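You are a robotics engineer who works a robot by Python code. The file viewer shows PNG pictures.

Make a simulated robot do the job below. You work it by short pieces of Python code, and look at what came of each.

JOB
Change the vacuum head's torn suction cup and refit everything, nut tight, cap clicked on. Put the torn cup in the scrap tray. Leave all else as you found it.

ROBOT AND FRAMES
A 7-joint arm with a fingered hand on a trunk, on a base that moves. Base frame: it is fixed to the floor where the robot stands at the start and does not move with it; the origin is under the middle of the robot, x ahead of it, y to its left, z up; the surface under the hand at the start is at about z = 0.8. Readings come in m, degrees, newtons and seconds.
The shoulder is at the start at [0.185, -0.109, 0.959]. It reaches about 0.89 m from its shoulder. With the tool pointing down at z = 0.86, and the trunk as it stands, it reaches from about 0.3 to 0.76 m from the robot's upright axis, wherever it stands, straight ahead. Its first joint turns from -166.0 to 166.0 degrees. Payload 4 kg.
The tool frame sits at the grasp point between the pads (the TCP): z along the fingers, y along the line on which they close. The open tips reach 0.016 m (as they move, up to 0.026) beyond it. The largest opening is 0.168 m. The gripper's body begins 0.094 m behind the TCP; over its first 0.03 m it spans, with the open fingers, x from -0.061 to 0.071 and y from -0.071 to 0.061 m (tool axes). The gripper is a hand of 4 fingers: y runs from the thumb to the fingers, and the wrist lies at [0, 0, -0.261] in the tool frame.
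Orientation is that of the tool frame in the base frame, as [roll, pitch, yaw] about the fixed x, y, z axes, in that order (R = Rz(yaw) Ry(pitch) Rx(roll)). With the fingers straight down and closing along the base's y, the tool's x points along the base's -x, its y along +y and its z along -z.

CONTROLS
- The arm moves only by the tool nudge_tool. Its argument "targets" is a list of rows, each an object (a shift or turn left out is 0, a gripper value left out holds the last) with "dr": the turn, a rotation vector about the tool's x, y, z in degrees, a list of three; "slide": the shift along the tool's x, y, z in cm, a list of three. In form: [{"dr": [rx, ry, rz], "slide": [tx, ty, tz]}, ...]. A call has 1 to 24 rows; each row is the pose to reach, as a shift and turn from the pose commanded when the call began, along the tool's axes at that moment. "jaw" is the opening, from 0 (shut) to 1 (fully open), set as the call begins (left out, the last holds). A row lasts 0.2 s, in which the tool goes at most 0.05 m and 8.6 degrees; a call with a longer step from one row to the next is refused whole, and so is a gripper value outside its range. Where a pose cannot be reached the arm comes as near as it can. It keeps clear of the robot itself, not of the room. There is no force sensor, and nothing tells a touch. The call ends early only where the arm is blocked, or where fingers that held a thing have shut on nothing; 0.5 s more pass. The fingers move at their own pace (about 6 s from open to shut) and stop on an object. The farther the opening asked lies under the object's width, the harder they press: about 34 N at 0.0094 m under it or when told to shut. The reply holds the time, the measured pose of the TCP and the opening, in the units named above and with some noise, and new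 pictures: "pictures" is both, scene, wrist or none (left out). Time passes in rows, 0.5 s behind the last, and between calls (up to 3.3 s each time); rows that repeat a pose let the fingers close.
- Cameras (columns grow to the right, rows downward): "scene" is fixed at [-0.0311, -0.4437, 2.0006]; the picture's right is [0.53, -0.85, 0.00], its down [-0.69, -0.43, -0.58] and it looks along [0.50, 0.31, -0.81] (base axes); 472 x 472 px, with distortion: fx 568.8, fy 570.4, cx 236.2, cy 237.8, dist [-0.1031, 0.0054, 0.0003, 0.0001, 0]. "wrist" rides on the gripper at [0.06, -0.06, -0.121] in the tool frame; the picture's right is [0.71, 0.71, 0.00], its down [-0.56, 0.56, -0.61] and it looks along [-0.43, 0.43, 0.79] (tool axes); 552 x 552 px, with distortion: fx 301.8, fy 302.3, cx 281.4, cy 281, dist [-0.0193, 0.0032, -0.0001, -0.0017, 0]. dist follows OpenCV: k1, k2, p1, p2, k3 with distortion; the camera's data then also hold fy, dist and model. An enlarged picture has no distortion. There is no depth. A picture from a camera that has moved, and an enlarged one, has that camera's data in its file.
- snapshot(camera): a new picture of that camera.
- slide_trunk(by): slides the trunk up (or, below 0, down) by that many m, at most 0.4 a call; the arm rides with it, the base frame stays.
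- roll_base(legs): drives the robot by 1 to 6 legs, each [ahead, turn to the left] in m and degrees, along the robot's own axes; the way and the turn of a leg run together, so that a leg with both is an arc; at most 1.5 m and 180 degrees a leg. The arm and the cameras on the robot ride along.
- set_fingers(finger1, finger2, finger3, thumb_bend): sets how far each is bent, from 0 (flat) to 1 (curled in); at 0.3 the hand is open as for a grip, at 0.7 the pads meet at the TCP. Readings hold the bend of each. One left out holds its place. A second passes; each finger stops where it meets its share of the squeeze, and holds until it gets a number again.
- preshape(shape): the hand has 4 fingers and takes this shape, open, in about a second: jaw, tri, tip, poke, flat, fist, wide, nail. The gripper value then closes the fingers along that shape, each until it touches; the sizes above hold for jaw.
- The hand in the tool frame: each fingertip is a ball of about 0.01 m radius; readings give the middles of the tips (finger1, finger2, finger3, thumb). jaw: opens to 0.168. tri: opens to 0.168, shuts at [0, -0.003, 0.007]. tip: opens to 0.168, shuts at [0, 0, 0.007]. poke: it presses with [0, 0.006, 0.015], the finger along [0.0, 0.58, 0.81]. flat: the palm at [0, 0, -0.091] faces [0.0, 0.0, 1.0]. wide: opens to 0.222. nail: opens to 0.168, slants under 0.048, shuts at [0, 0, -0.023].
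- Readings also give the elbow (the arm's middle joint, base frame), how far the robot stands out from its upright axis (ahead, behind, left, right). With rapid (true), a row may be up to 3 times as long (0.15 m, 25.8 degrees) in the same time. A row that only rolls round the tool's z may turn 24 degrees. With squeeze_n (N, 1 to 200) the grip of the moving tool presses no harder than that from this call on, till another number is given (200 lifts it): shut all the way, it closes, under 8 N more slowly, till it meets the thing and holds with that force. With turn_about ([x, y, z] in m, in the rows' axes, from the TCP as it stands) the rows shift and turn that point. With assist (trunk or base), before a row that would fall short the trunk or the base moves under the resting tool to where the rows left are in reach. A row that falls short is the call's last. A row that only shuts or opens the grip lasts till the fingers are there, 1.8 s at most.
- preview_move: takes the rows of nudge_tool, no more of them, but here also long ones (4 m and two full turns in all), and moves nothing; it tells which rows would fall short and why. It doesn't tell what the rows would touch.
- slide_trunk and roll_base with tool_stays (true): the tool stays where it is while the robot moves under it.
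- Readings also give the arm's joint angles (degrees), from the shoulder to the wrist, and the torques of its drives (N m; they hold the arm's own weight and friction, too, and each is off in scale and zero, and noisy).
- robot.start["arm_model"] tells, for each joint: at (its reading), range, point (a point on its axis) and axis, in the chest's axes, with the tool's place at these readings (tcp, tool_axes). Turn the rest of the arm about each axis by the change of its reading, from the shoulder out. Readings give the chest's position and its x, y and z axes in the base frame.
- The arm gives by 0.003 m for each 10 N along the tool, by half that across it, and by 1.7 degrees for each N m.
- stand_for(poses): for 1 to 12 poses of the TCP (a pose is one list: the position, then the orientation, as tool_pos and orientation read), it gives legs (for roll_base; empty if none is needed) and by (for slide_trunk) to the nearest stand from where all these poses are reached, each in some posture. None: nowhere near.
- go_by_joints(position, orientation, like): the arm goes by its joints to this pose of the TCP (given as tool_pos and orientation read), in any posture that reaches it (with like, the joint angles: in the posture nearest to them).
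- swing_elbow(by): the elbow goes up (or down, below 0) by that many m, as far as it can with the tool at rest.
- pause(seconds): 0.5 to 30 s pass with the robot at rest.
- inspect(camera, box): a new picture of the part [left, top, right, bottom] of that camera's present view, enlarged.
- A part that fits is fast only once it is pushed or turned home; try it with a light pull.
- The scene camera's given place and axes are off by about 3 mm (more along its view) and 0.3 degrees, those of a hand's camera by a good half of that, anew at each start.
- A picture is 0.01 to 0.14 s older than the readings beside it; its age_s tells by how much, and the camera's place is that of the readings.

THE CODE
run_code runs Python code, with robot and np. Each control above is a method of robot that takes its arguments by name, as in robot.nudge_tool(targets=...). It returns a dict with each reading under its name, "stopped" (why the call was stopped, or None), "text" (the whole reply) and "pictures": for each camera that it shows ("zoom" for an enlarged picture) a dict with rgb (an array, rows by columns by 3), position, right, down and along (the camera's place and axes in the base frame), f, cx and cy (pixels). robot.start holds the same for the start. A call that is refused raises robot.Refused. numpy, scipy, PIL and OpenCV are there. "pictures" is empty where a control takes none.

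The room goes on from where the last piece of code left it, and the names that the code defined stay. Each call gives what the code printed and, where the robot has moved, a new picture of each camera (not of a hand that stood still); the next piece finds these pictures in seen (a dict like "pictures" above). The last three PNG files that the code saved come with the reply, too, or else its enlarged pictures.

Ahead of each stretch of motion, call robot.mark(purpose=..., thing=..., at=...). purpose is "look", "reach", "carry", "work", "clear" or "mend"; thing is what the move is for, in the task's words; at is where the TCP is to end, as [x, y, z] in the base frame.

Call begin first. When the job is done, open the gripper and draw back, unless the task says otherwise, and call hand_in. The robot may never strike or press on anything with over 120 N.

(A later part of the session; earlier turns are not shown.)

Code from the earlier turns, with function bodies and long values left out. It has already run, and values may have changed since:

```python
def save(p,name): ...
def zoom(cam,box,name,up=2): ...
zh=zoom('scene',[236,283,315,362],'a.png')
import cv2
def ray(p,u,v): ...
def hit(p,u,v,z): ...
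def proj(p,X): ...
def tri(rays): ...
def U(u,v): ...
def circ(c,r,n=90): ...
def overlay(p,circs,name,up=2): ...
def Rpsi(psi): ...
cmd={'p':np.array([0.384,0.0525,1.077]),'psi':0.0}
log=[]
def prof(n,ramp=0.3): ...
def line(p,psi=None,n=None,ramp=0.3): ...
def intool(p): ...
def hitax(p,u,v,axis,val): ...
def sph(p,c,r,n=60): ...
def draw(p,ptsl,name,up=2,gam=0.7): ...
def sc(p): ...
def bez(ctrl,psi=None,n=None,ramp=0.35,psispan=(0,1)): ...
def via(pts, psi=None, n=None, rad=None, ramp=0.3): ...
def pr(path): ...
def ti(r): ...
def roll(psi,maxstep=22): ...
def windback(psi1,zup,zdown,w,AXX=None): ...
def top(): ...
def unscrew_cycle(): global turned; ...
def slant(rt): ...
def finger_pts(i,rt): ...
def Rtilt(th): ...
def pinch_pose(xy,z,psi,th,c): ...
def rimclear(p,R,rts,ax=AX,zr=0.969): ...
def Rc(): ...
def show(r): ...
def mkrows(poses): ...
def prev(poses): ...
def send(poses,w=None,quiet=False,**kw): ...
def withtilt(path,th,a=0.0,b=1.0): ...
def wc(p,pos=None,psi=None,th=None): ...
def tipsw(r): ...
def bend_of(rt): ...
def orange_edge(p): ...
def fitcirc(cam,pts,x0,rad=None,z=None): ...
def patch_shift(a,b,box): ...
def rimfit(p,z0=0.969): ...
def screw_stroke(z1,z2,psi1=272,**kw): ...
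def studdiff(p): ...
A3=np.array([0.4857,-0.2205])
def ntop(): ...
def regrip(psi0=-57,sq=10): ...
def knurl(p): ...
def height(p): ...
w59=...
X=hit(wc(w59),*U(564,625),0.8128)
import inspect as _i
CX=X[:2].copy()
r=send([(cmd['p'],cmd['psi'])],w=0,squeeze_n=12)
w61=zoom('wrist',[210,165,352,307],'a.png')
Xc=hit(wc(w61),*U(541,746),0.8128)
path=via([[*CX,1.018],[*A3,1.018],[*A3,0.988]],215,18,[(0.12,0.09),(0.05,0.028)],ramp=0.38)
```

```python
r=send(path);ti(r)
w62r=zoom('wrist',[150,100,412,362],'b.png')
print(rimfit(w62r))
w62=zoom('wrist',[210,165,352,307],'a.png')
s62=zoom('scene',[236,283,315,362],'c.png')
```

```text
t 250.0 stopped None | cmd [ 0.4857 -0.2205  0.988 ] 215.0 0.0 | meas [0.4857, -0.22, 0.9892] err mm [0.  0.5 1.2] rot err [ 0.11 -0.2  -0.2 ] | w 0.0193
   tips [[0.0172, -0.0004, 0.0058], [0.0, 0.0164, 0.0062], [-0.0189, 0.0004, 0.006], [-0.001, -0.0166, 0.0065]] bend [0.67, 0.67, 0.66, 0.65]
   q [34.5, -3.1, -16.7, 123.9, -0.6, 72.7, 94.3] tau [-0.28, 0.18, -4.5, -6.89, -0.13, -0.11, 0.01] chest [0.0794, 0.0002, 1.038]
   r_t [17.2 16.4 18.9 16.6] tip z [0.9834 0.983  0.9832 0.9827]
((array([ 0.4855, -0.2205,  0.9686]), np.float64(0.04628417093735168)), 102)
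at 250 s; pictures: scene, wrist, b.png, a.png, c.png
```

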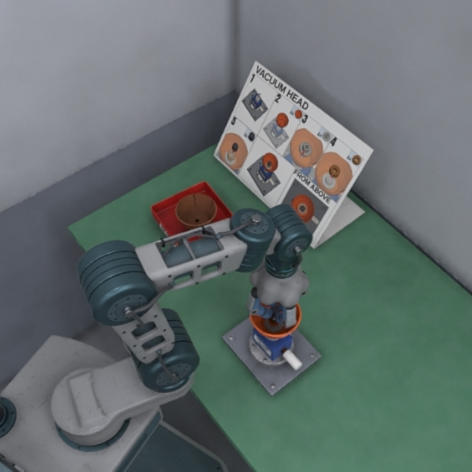

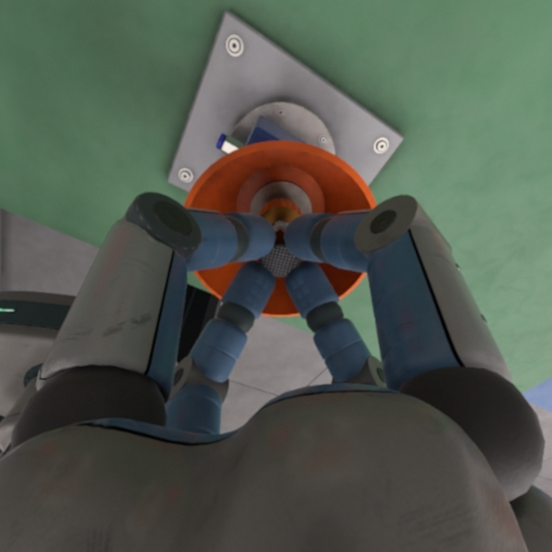

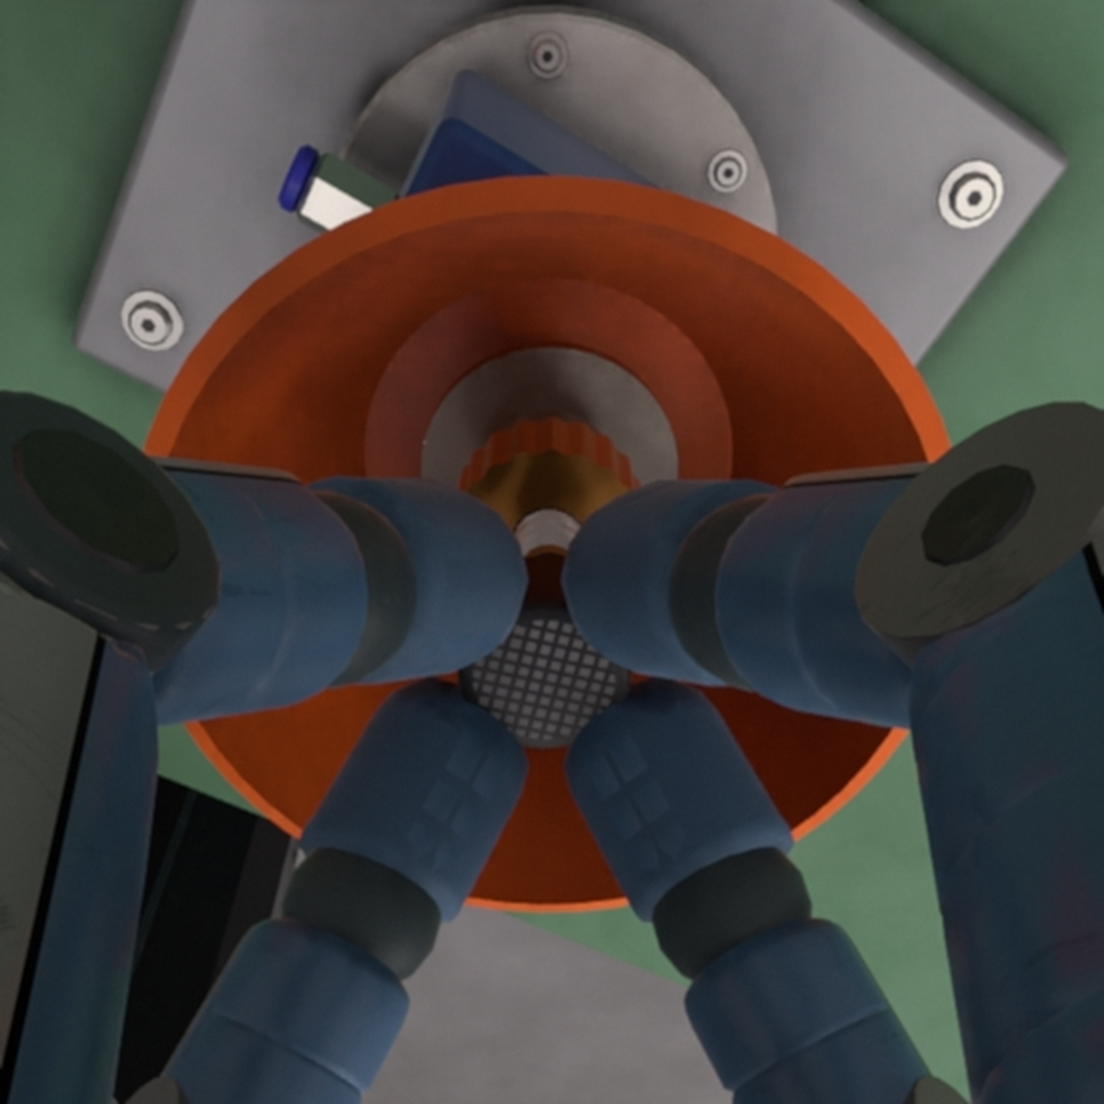

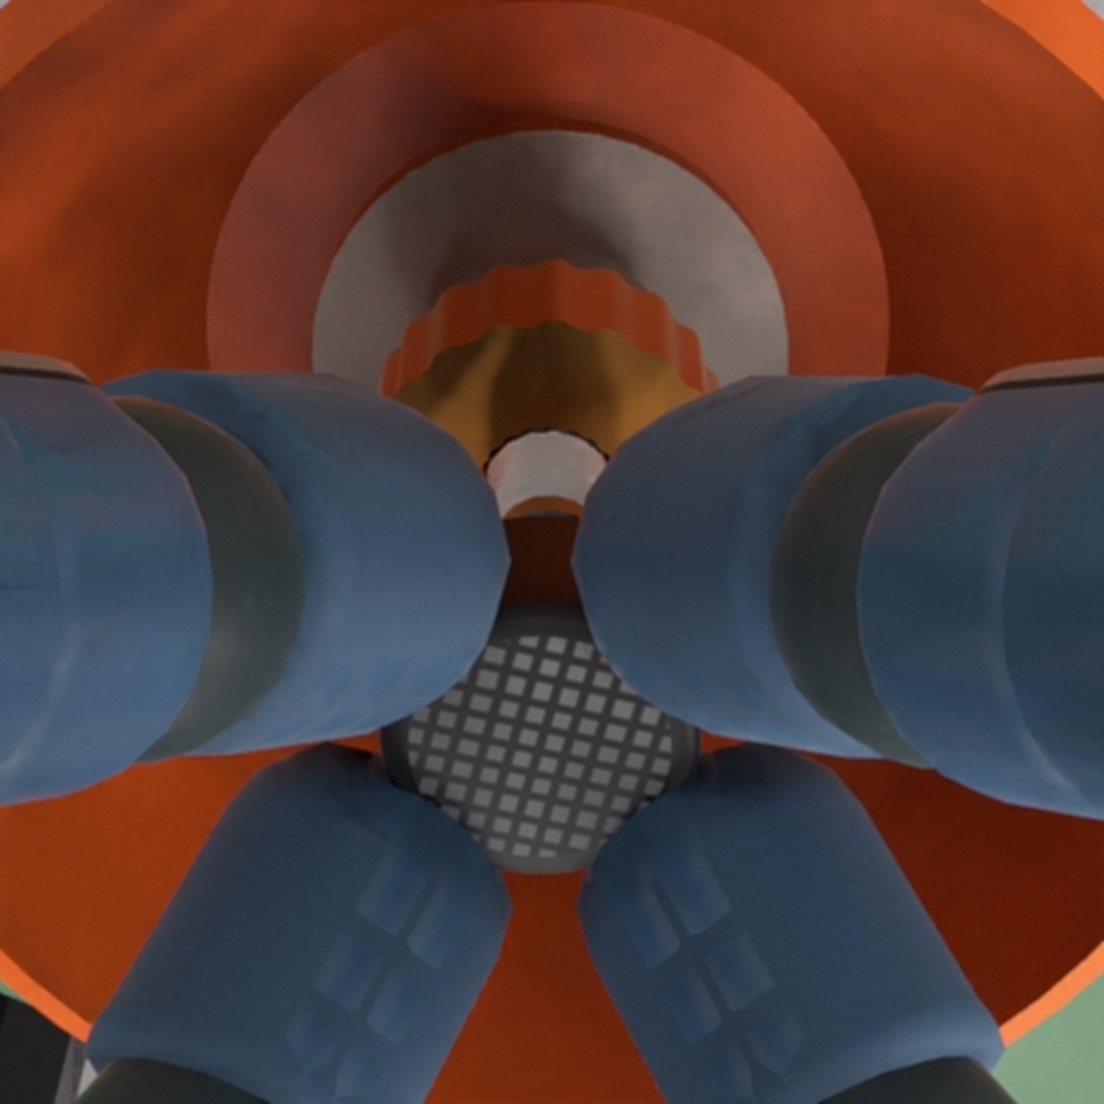

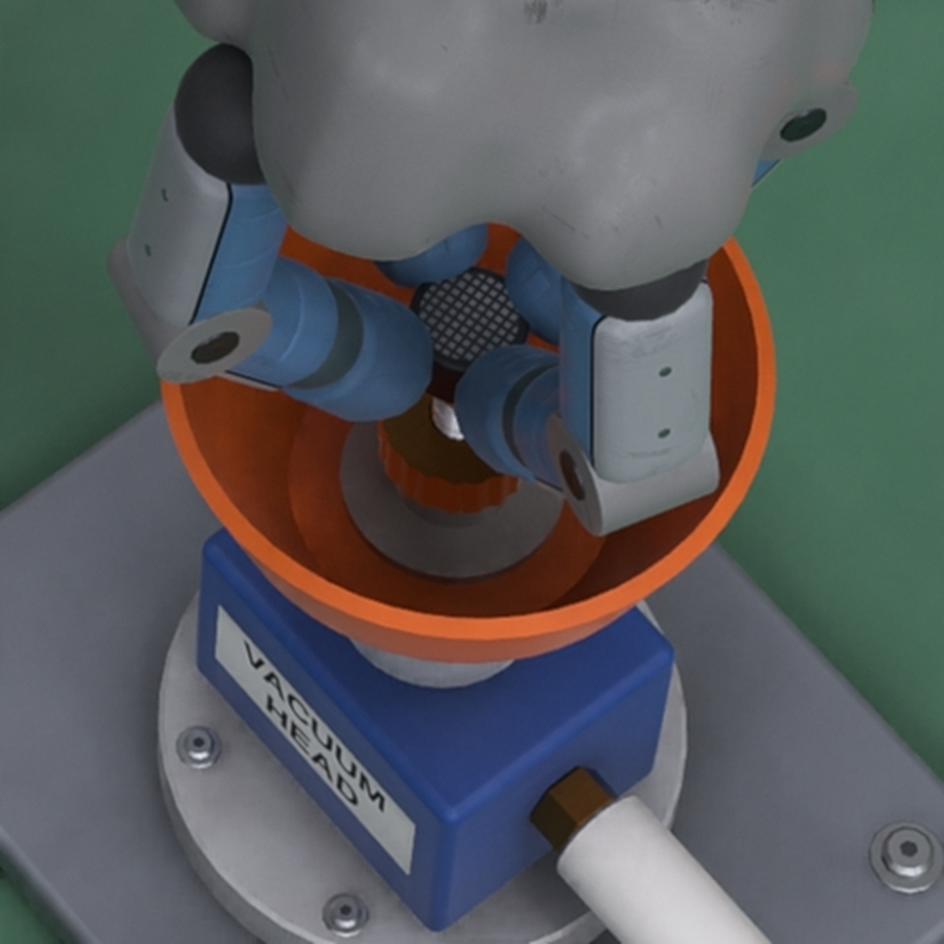

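```python
cam=wc(w62)
Xc=hit(cam,*U(540,747),cmd['p'][2]-0.004);print('cap',Xc)
d=cam['position'][:2]-cmd['p'][:2];d/=np.linalg.norm(d)
P=hit(cam,*U(549,432),0.9483);print('stud at nut',P[:2]-d*0.005)
P=hit(cam,*U(548,496),0.9572);print('stud at chamfer',P[:2]-d*0.005)
# spacer flange circle
pts=np.array([U(*q) for q in [(313,360),(322,285),(360,215),(430,158),(550,130),(660,155),(740,218),(780,290),(788,360)]])
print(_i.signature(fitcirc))
for z in (0.9327,):
    Q=np.array([hit(cam,*q,z) for q in pts]);A=np.c_[2*Q[:,:2],np.ones(len(Q))];s=np.linalg.lstsq(A,(Q[:,:2]**2).sum(1),rcond=None)[0];print(z,s[:2],np.sqrt(s[2]+s[0]**2+s[1]**2))
cs=sc(s62)
print('scene cap now',hit(cs,*U(470,317),0.984+0.0004),'ref',hit(sc(zh),*U(465,374),0.9629))
```

```text
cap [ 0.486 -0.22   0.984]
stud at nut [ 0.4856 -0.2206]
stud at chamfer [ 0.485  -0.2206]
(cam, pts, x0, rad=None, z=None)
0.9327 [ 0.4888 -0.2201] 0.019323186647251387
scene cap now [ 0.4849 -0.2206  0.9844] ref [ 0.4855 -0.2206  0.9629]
at 250 s; pictures: none, as the robot has not moved
```

```python
A4=np.array([0.4854,-0.2208])
robot.mark(purpose='carry',thing='cap',at=[0.4854,-0.2208,0.971])
r=send(line([*A4,0.971],n=6));ti(r)
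w63=zoom('wrist',[210,165,352,307],'a.png')
s63=zoom('scene',[236,283,315,362],'c.png')
```

```text
t 251.7 stopped None | cmd [ 0.4854 -0.2208  0.971 ] 215.0 0.0 | meas [0.4859, -0.221, 0.9719] err mm [ 0.5 -0.2  0.9] rot err [ 0.11 -0.2  -0.2 ] | w 0.0193
   tips [[0.0172, -0.0004, 0.0058], [0.0, 0.0164, 0.0062], [-0.0189, 0.0004, 0.006], [-0.001, -0.0166, 0.0065]] bend [0.67, 0.67, 0.66, 0.65]
   q [34.5, -2.9, -15.9, 126.6, -0.5, 69.1, 94.1] tau [0.21, 0.14, -4.94, -6.47, -0.05, -0.03, 0.0] chest [0.0793, 0.0003, 1.038]
   r_t [17.2 16.4 18.9 16.6] tip z [0.9661 0.9657 0.9659 0.9654]
at 252 s; pictures: scene, wrist, a.png, c.png
```

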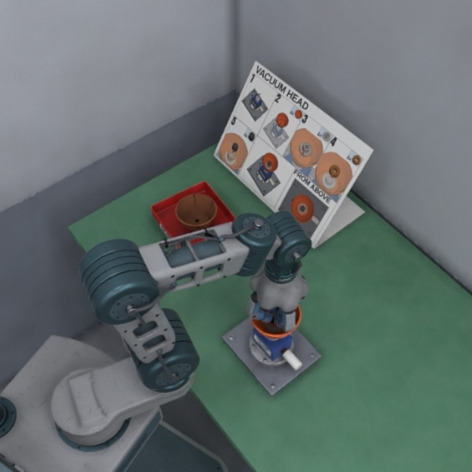

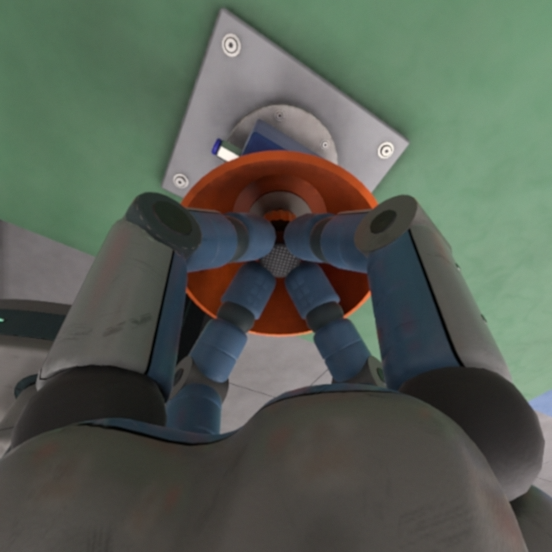

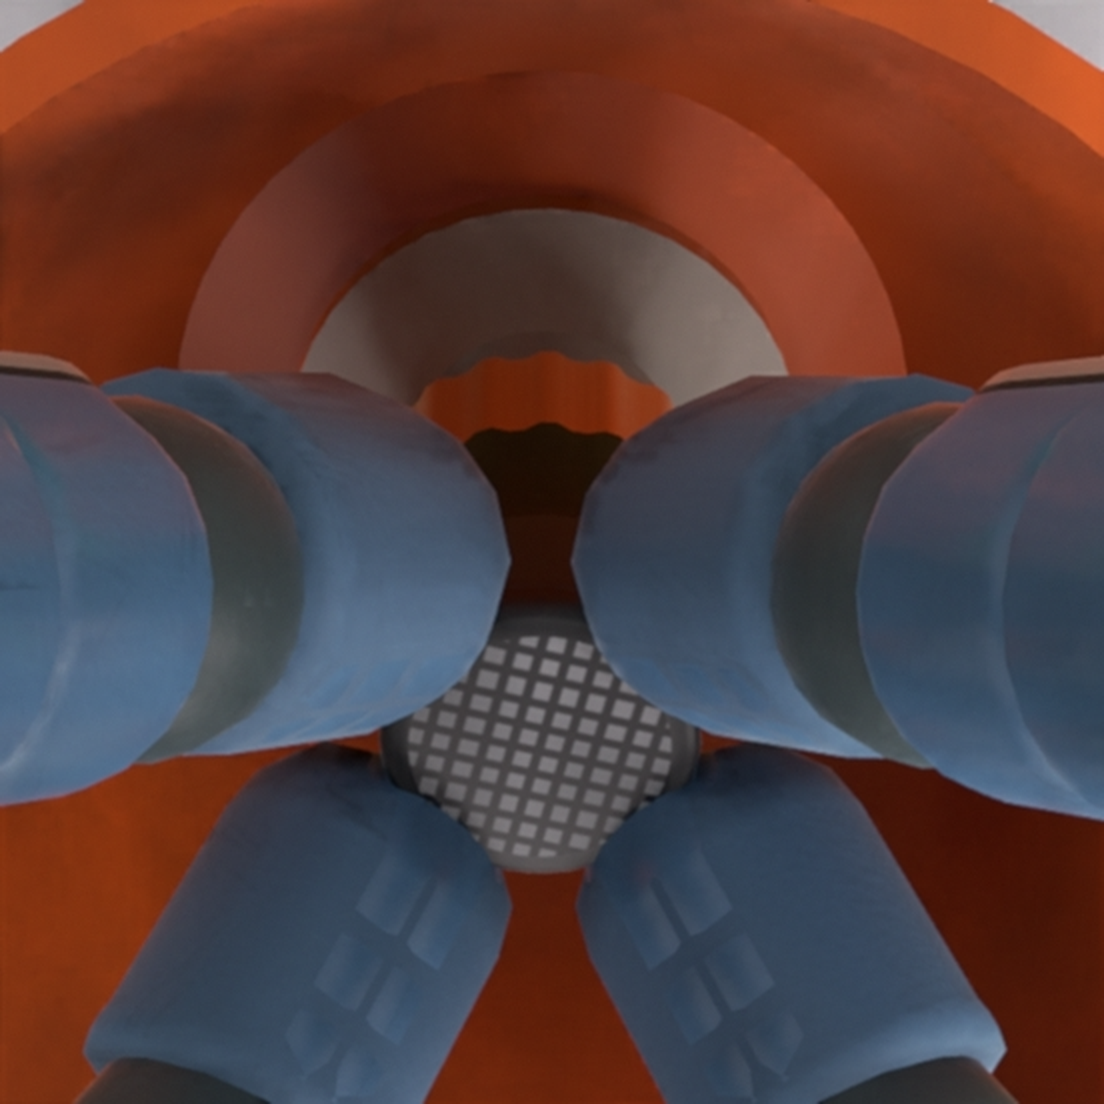

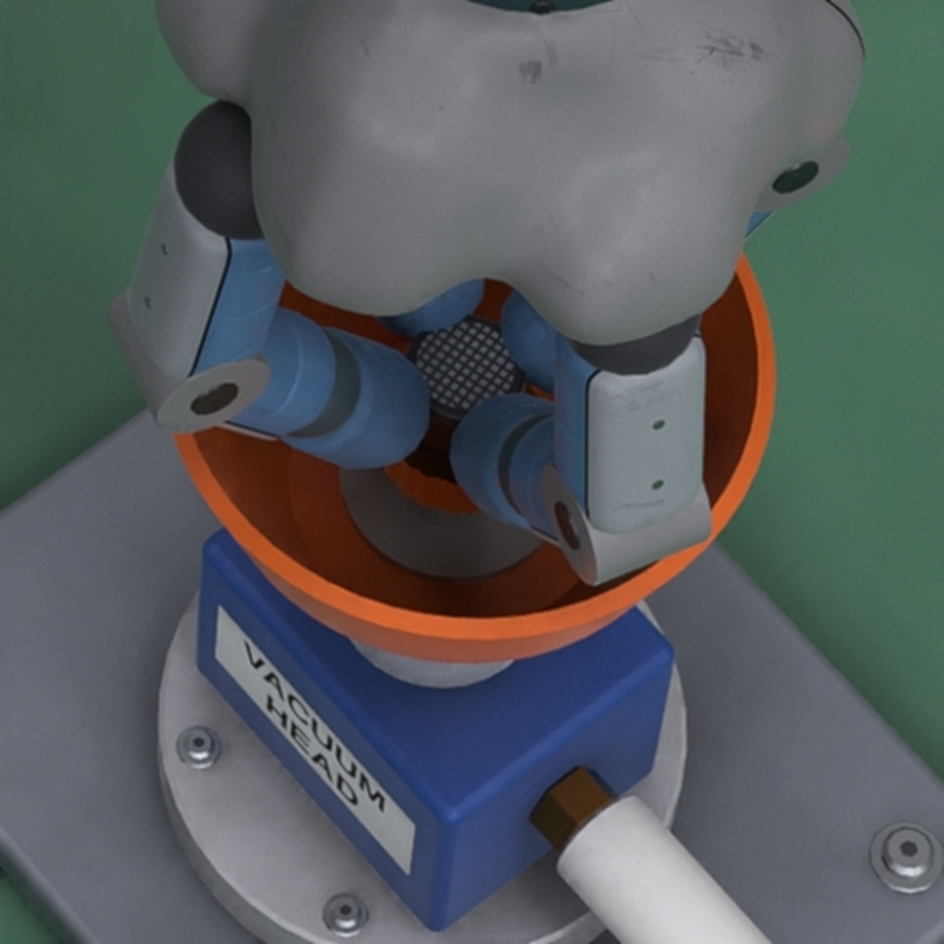

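```python
robot.mark(purpose='work',thing='cap',at=[0.4854,-0.2208,0.9635])
r=send(line([*A4,0.9635],n=5),w=0,squeeze_n=18);ti(r)
w64=zoom('wrist',[210,165,352,307],'a.png')
s64=zoom('scene',[236,283,315,362],'c.png')
```

```text
t 253.3 stopped None | cmd [ 0.4854 -0.2208  0.9635] 215.0 0.0 | meas [0.4851, -0.2211, 0.9685] err mm [-0.3 -0.3  5. ] rot err [-0.01 -0.36 -0.1 ] | w 0.0199
   tips [[0.0158, 0.0005, 0.0064], [0.0001, 0.0172, 0.0056], [-0.0174, -0.0002, 0.0062], [-0.0002, -0.018, 0.0044]] bend [0.67, 0.67, 0.67, 0.65]
   q [34.4, -2.8, -15.6, 127.3, -0.5, 68.0, 94.0] tau [0.12, 0.16, -2.54, -4.13, -0.09, -0.15, 0.02] chest [0.0789, 0.0005, 1.038]
   r_t [15.8 17.2 17.4 18. ] tip z [0.9621 0.9629 0.9623 0.9641]
at 253 s; pictures: scene, wrist, a.png, c.png
```

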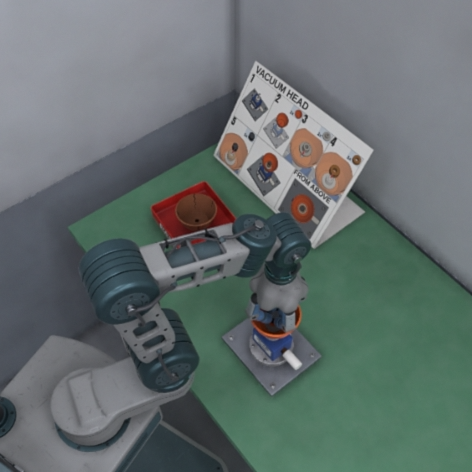

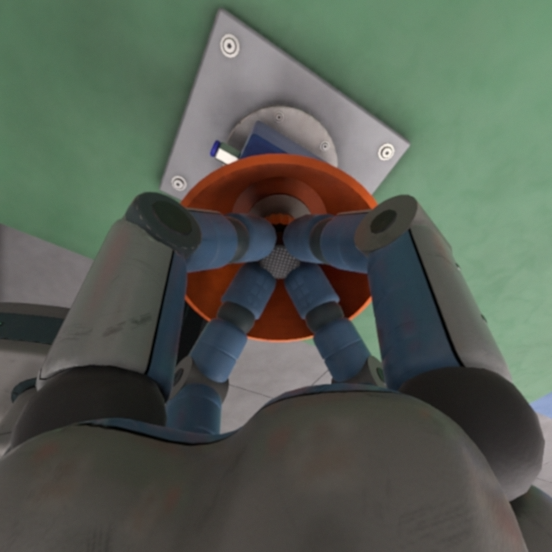

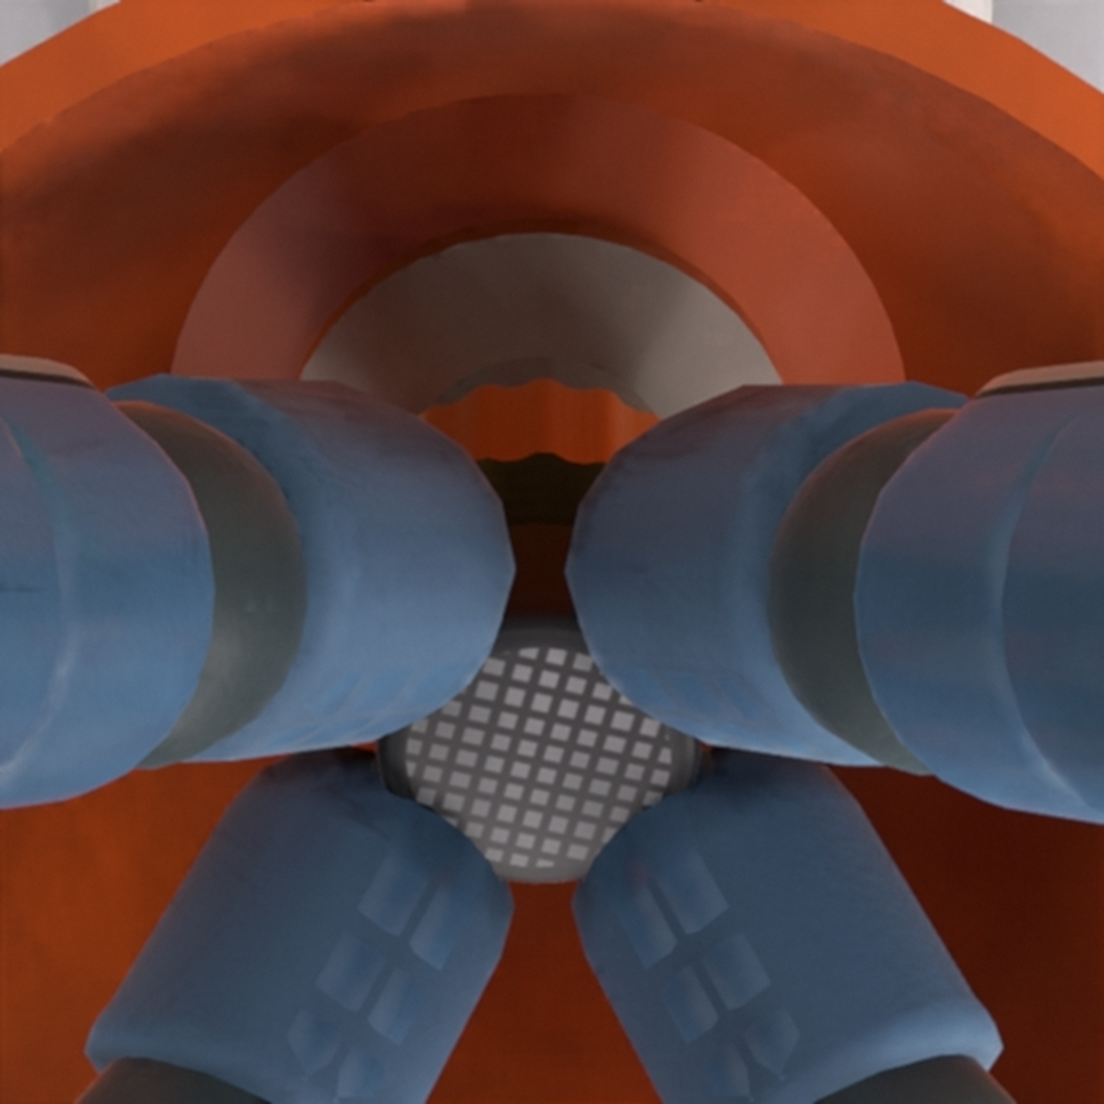

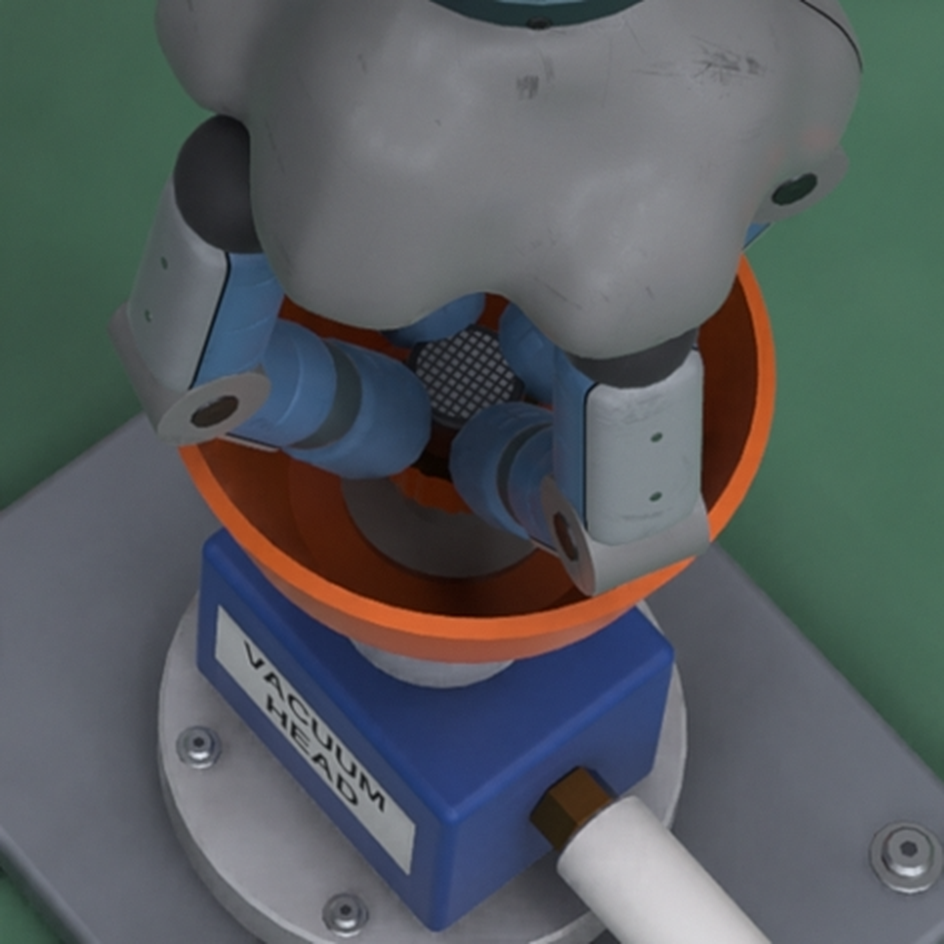

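```python
from PIL import Image
def crop(p,b,s=10):
    a=np.asarray(p['rgb'])[b[1]:b[3],b[0]:b[2]];a=(255*(a/255.)**0.6).astype(np.uint8)
    return cv2.resize(a,None,fx=s,fy=s,interpolation=cv2.INTER_CUBIC)
b=[192,150,274,262]
im=np.hstack([crop(zh,b,7),crop(s64,b,7)]).copy()
for y in range(0,im.shape[0],70): cv2.line(im,(0,y),(im.shape[1],y),(0,255,0),1)
Image.fromarray(im).save('a.png')
print(zh['f'],s64['f'],zh['cx'],s64['cx'],zh['cy'],s64['cy'],zh['along'],s64['along'])
for i,(p,s,rr) in enumerate(log[:10]): print(i,np.round(p,4),s,rr['tool_pos'],[k for k in rr if 'torq' in k], rr.get('torques',rr.get('joint_torques')))
```

```text
3370.7 3370.7 1.4 1.4 -267.2 -267.2 [ 0.497   0.3068 -0.8117] [ 0.497   0.3068 -0.8117]
0 [ 0.4815 -0.221   1.015 ] 120.0 [0.4818, -0.221, 1.015] ['joint torques'] None
1 [ 0.4852 -0.2205  0.9652] 120.0 [0.4846, -0.2212, 0.9646] ['joint torques'] None
2 [ 0.4859 -0.2203  0.9652] 120.0 [0.4858, -0.2198, 0.9635] ['joint torques'] None
3 [ 0.4856 -0.2204  1.01  ] 120.0 [0.4852, -0.2206, 1.0094] ['joint torques'] None
4 [ 0.345  -0.405   0.8185] 190.0 [0.3448, -0.4058, 0.8189] ['joint torques'] None
5 [ 0.345  -0.405   0.8152] 190.0 [0.3467, -0.4042, 0.817] ['joint torques'] None
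6 [ 0.345  -0.405   0.8168] 190.0 [0.3458, -0.4052, 0.8177] ['joint torques'] None
7 [ 0.4856 -0.2205  0.972 ] 270.0 [0.4856, -0.2201, 0.9722] ['joint torques'] None
8 [ 0.4856 -0.2205  0.9535] 270.0 [0.4853, -0.2204, 0.958] ['joint torques'] None
9 [ 0.4856 -0.2205  0.954 ] 270.0 [0.4858, -0.2204, 0.9599] ['joint torques'] None
at 253 s; pictures: a.png
```

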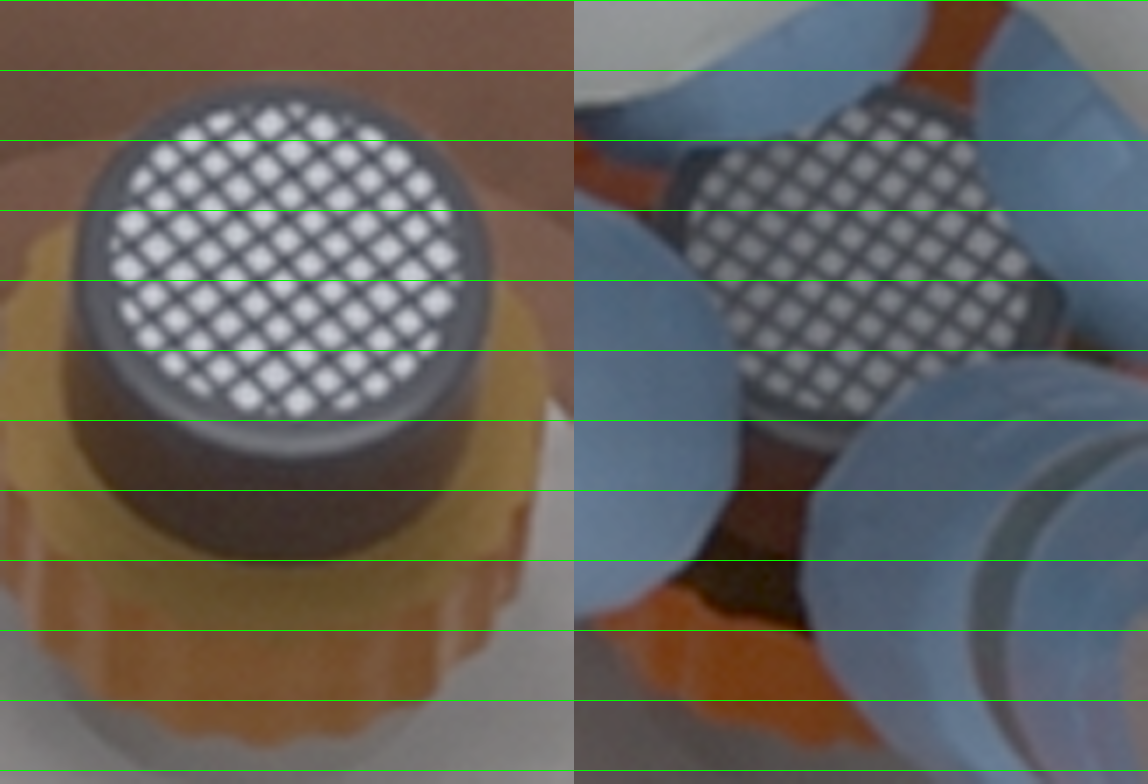

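```python
robot.mark(purpose='work',thing='cap',at=[0.4854,-0.2208,0.9695])
r=send(line([*A4,0.9695],n=4));ti(r)
w65=zoom('wrist',[210,165,352,307],'a.png')
s65=zoom('scene',[236,283,315,362],'c.png')
im=np.hstack([crop(s64,b,7),crop(s65,b,7)]).copy()
for y in range(0,im.shape[0],70): cv2.line(im,(0,y),(im.shape[1],y),(0,255,0),1)
Image.fromarray(im).save('b.png')
```

```text
t 254.6 stopped None | cmd [ 0.4854 -0.2208  0.9695] 215.0 0.0 | meas [0.4857, -0.2215, 0.9693] err mm [ 0.3 -0.7 -0.2] rot err [ 0.05 -0.28 -0.1 ] | w 0.0201
   tips [[0.0158, 0.0005, 0.0064], [0.0009, 0.017, 0.0065], [-0.0174, -0.0002, 0.0062], [-0.0002, -0.018, 0.0044]] bend [0.67, 0.67, 0.67, 0.65]
   q [34.4, -2.7, -15.7, 126.8, -0.5, 68.7, 94.0] tau [0.06, 0.04, -4.88, -6.57, -0.05, -0.09, 0.02] chest [0.0793, 0.0002, 1.038]
   r_t [15.8 17.  17.4 18. ] tip z [0.9629 0.9628 0.9631 0.9649]
at 255 s; pictures: scene, wrist, a.png, c.png, b.png
```

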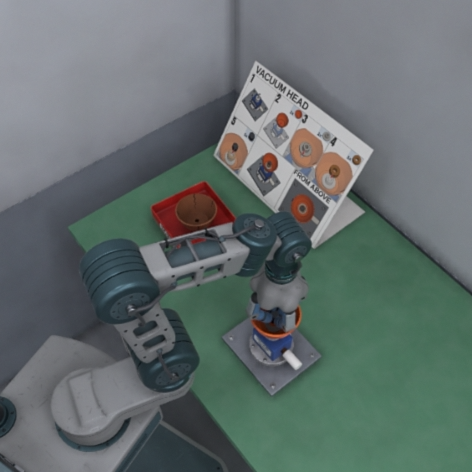

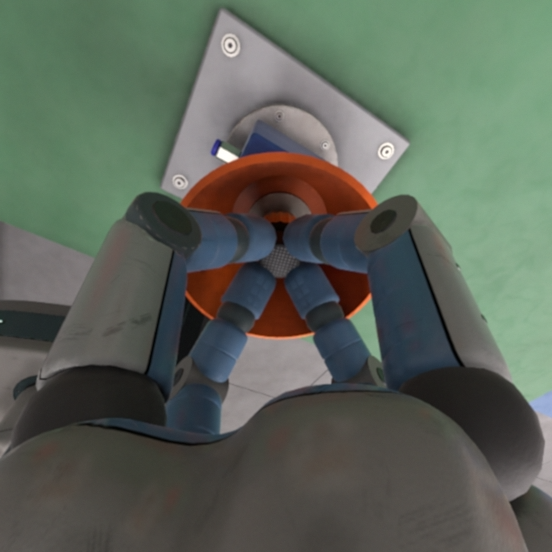

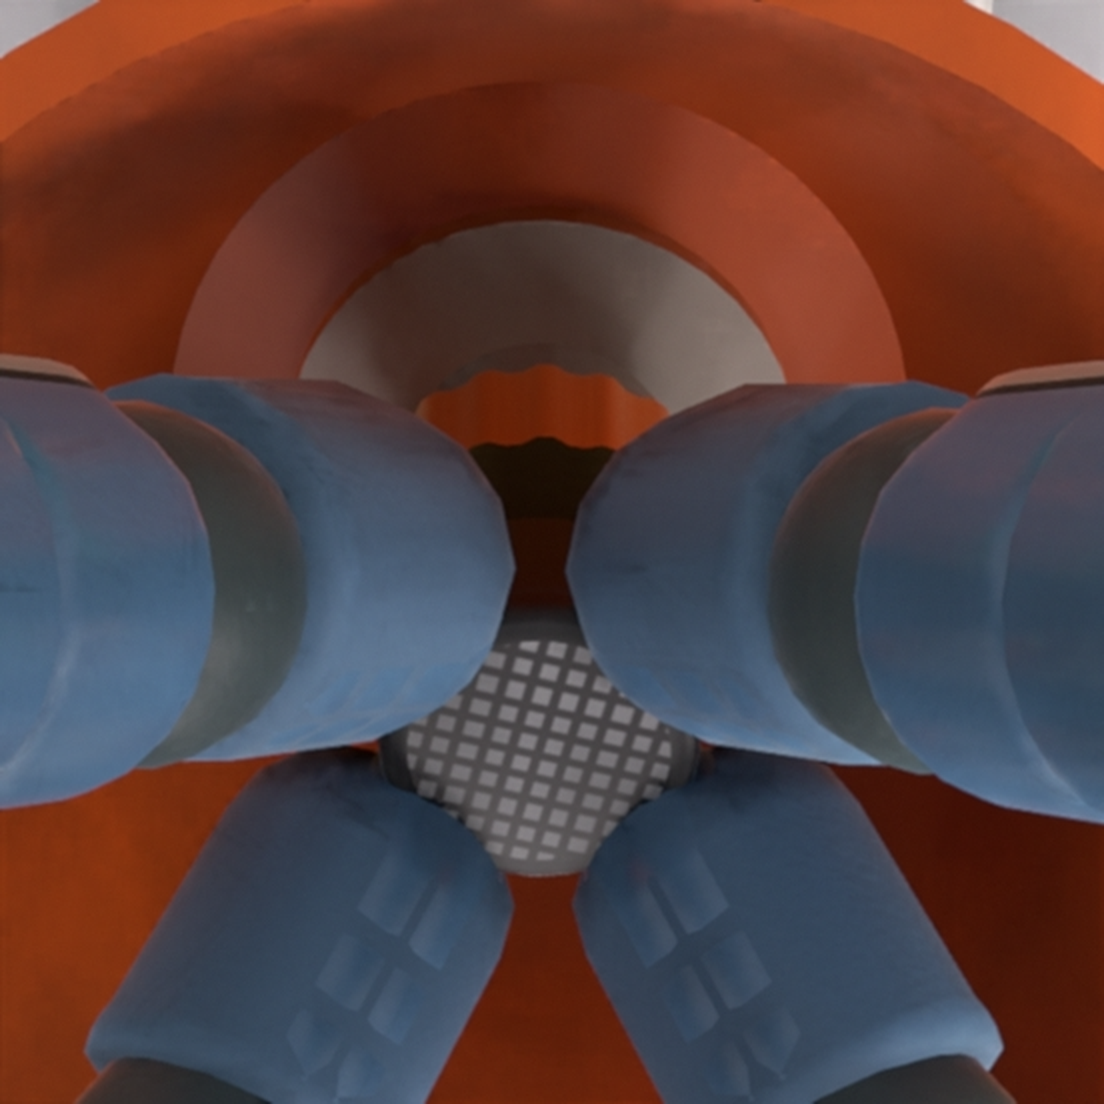

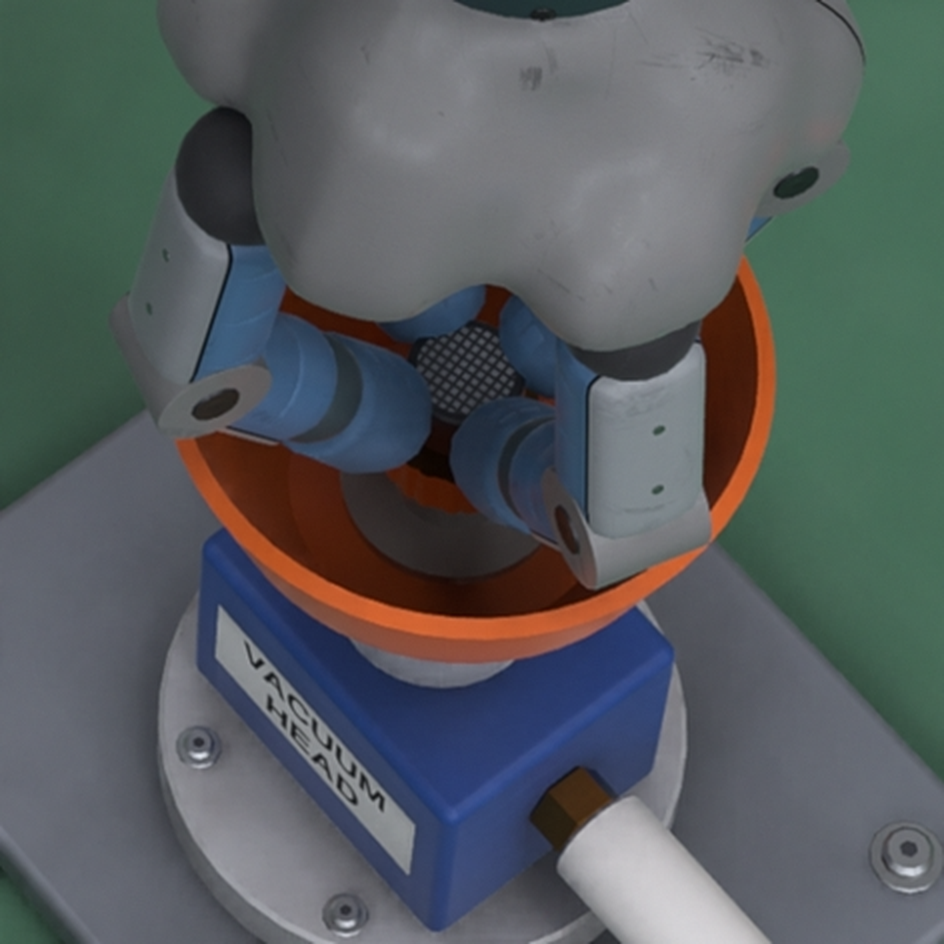

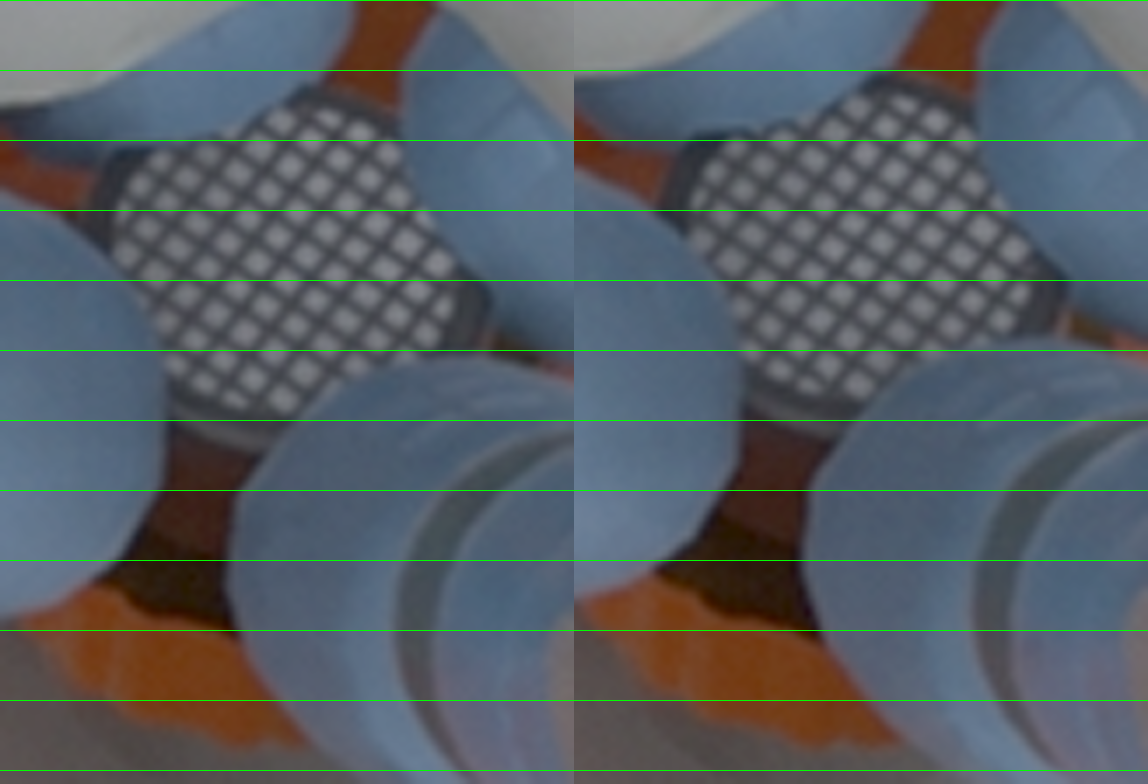

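```python
robot.mark(purpose='work',thing='cap',at=[0.4854,-0.2208,0.957])
zs=[0.972,0.976,0.979,0.9795,0.977,0.973,0.969,0.9665,0.965]
r=send([(np.array([*A4,z]),215) for z in zs]);ti(r)
r=send(line([*A4,0.957],n=6),w=0,squeeze_n=34);ti(r)
w66=zoom('wrist',[210,165,352,307],'a.png')
s66=zoom('scene',[236,283,315,362],'c.png')
im=np.hstack([crop(s64,b,7),crop(s66,b,7)]).copy()
for y in range(0,im.shape[0],70): cv2.line(im,(0,y),(im.shape[1],y),(0,255,0),1)
Image.fromarray(im).save('b.png')
```

```text
t 257.0 stopped None | cmd [ 0.4854 -0.2208  0.965 ] 215.0 0.0 | meas [0.4844, -0.2203, 0.9676] err mm [-1.   0.5  2.6] rot err [-0.01 -0.36 -0.1 ] | w 0.02
   tips [[0.0158, 0.0005, 0.0064], [-0.0001, 0.0168, 0.0049], [-0.0174, -0.0002, 0.0062], [-0.0002, -0.018, 0.0044]] bend [0.67, 0.67, 0.67, 0.65]
   q [34.2, -2.5, -15.7, 127.2, -0.5, 68.2, 93.9] tau [0.04, 0.15, -3.93, -5.21, -0.07, -0.13, -0.01] chest [0.0791, 0.0004, 1.0381]
   r_t [15.8 16.8 17.4 18. ] tip z [0.9612 0.9627 0.9614 0.9632]
t 258.3 stopped None | cmd [ 0.4854 -0.2208  0.957 ] 215.0 0.0 | meas [0.4856, -0.2216, 0.9651] err mm [ 0.2 -0.8  8.1] rot err [-0.18 -0.61 -0.1 ] | w 0.0208
   tips [[0.0168, -0.0007, 0.0047], [0.0, 0.0159, 0.0051], [-0.0167, 0.0, 0.0052], [0.0, -0.0159, 0.005]] bend [0.68, 0.67, 0.67, 0.65]
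   q [34.2, -2.4, -15.5, 127.7, -0.5, 67.4, 93.8] tau [1.21, 0.8, 0.01, -0.78, 0.16, 0.04, 0.01] chest [0.0783, 0.0008, 1.0378]
   r_t [16.8 15.9 16.7 15.9] tip z [0.9604 0.96   0.9599 0.9601]
at 258 s; pictures: scene, wrist, a.png, c.png, b.png
```

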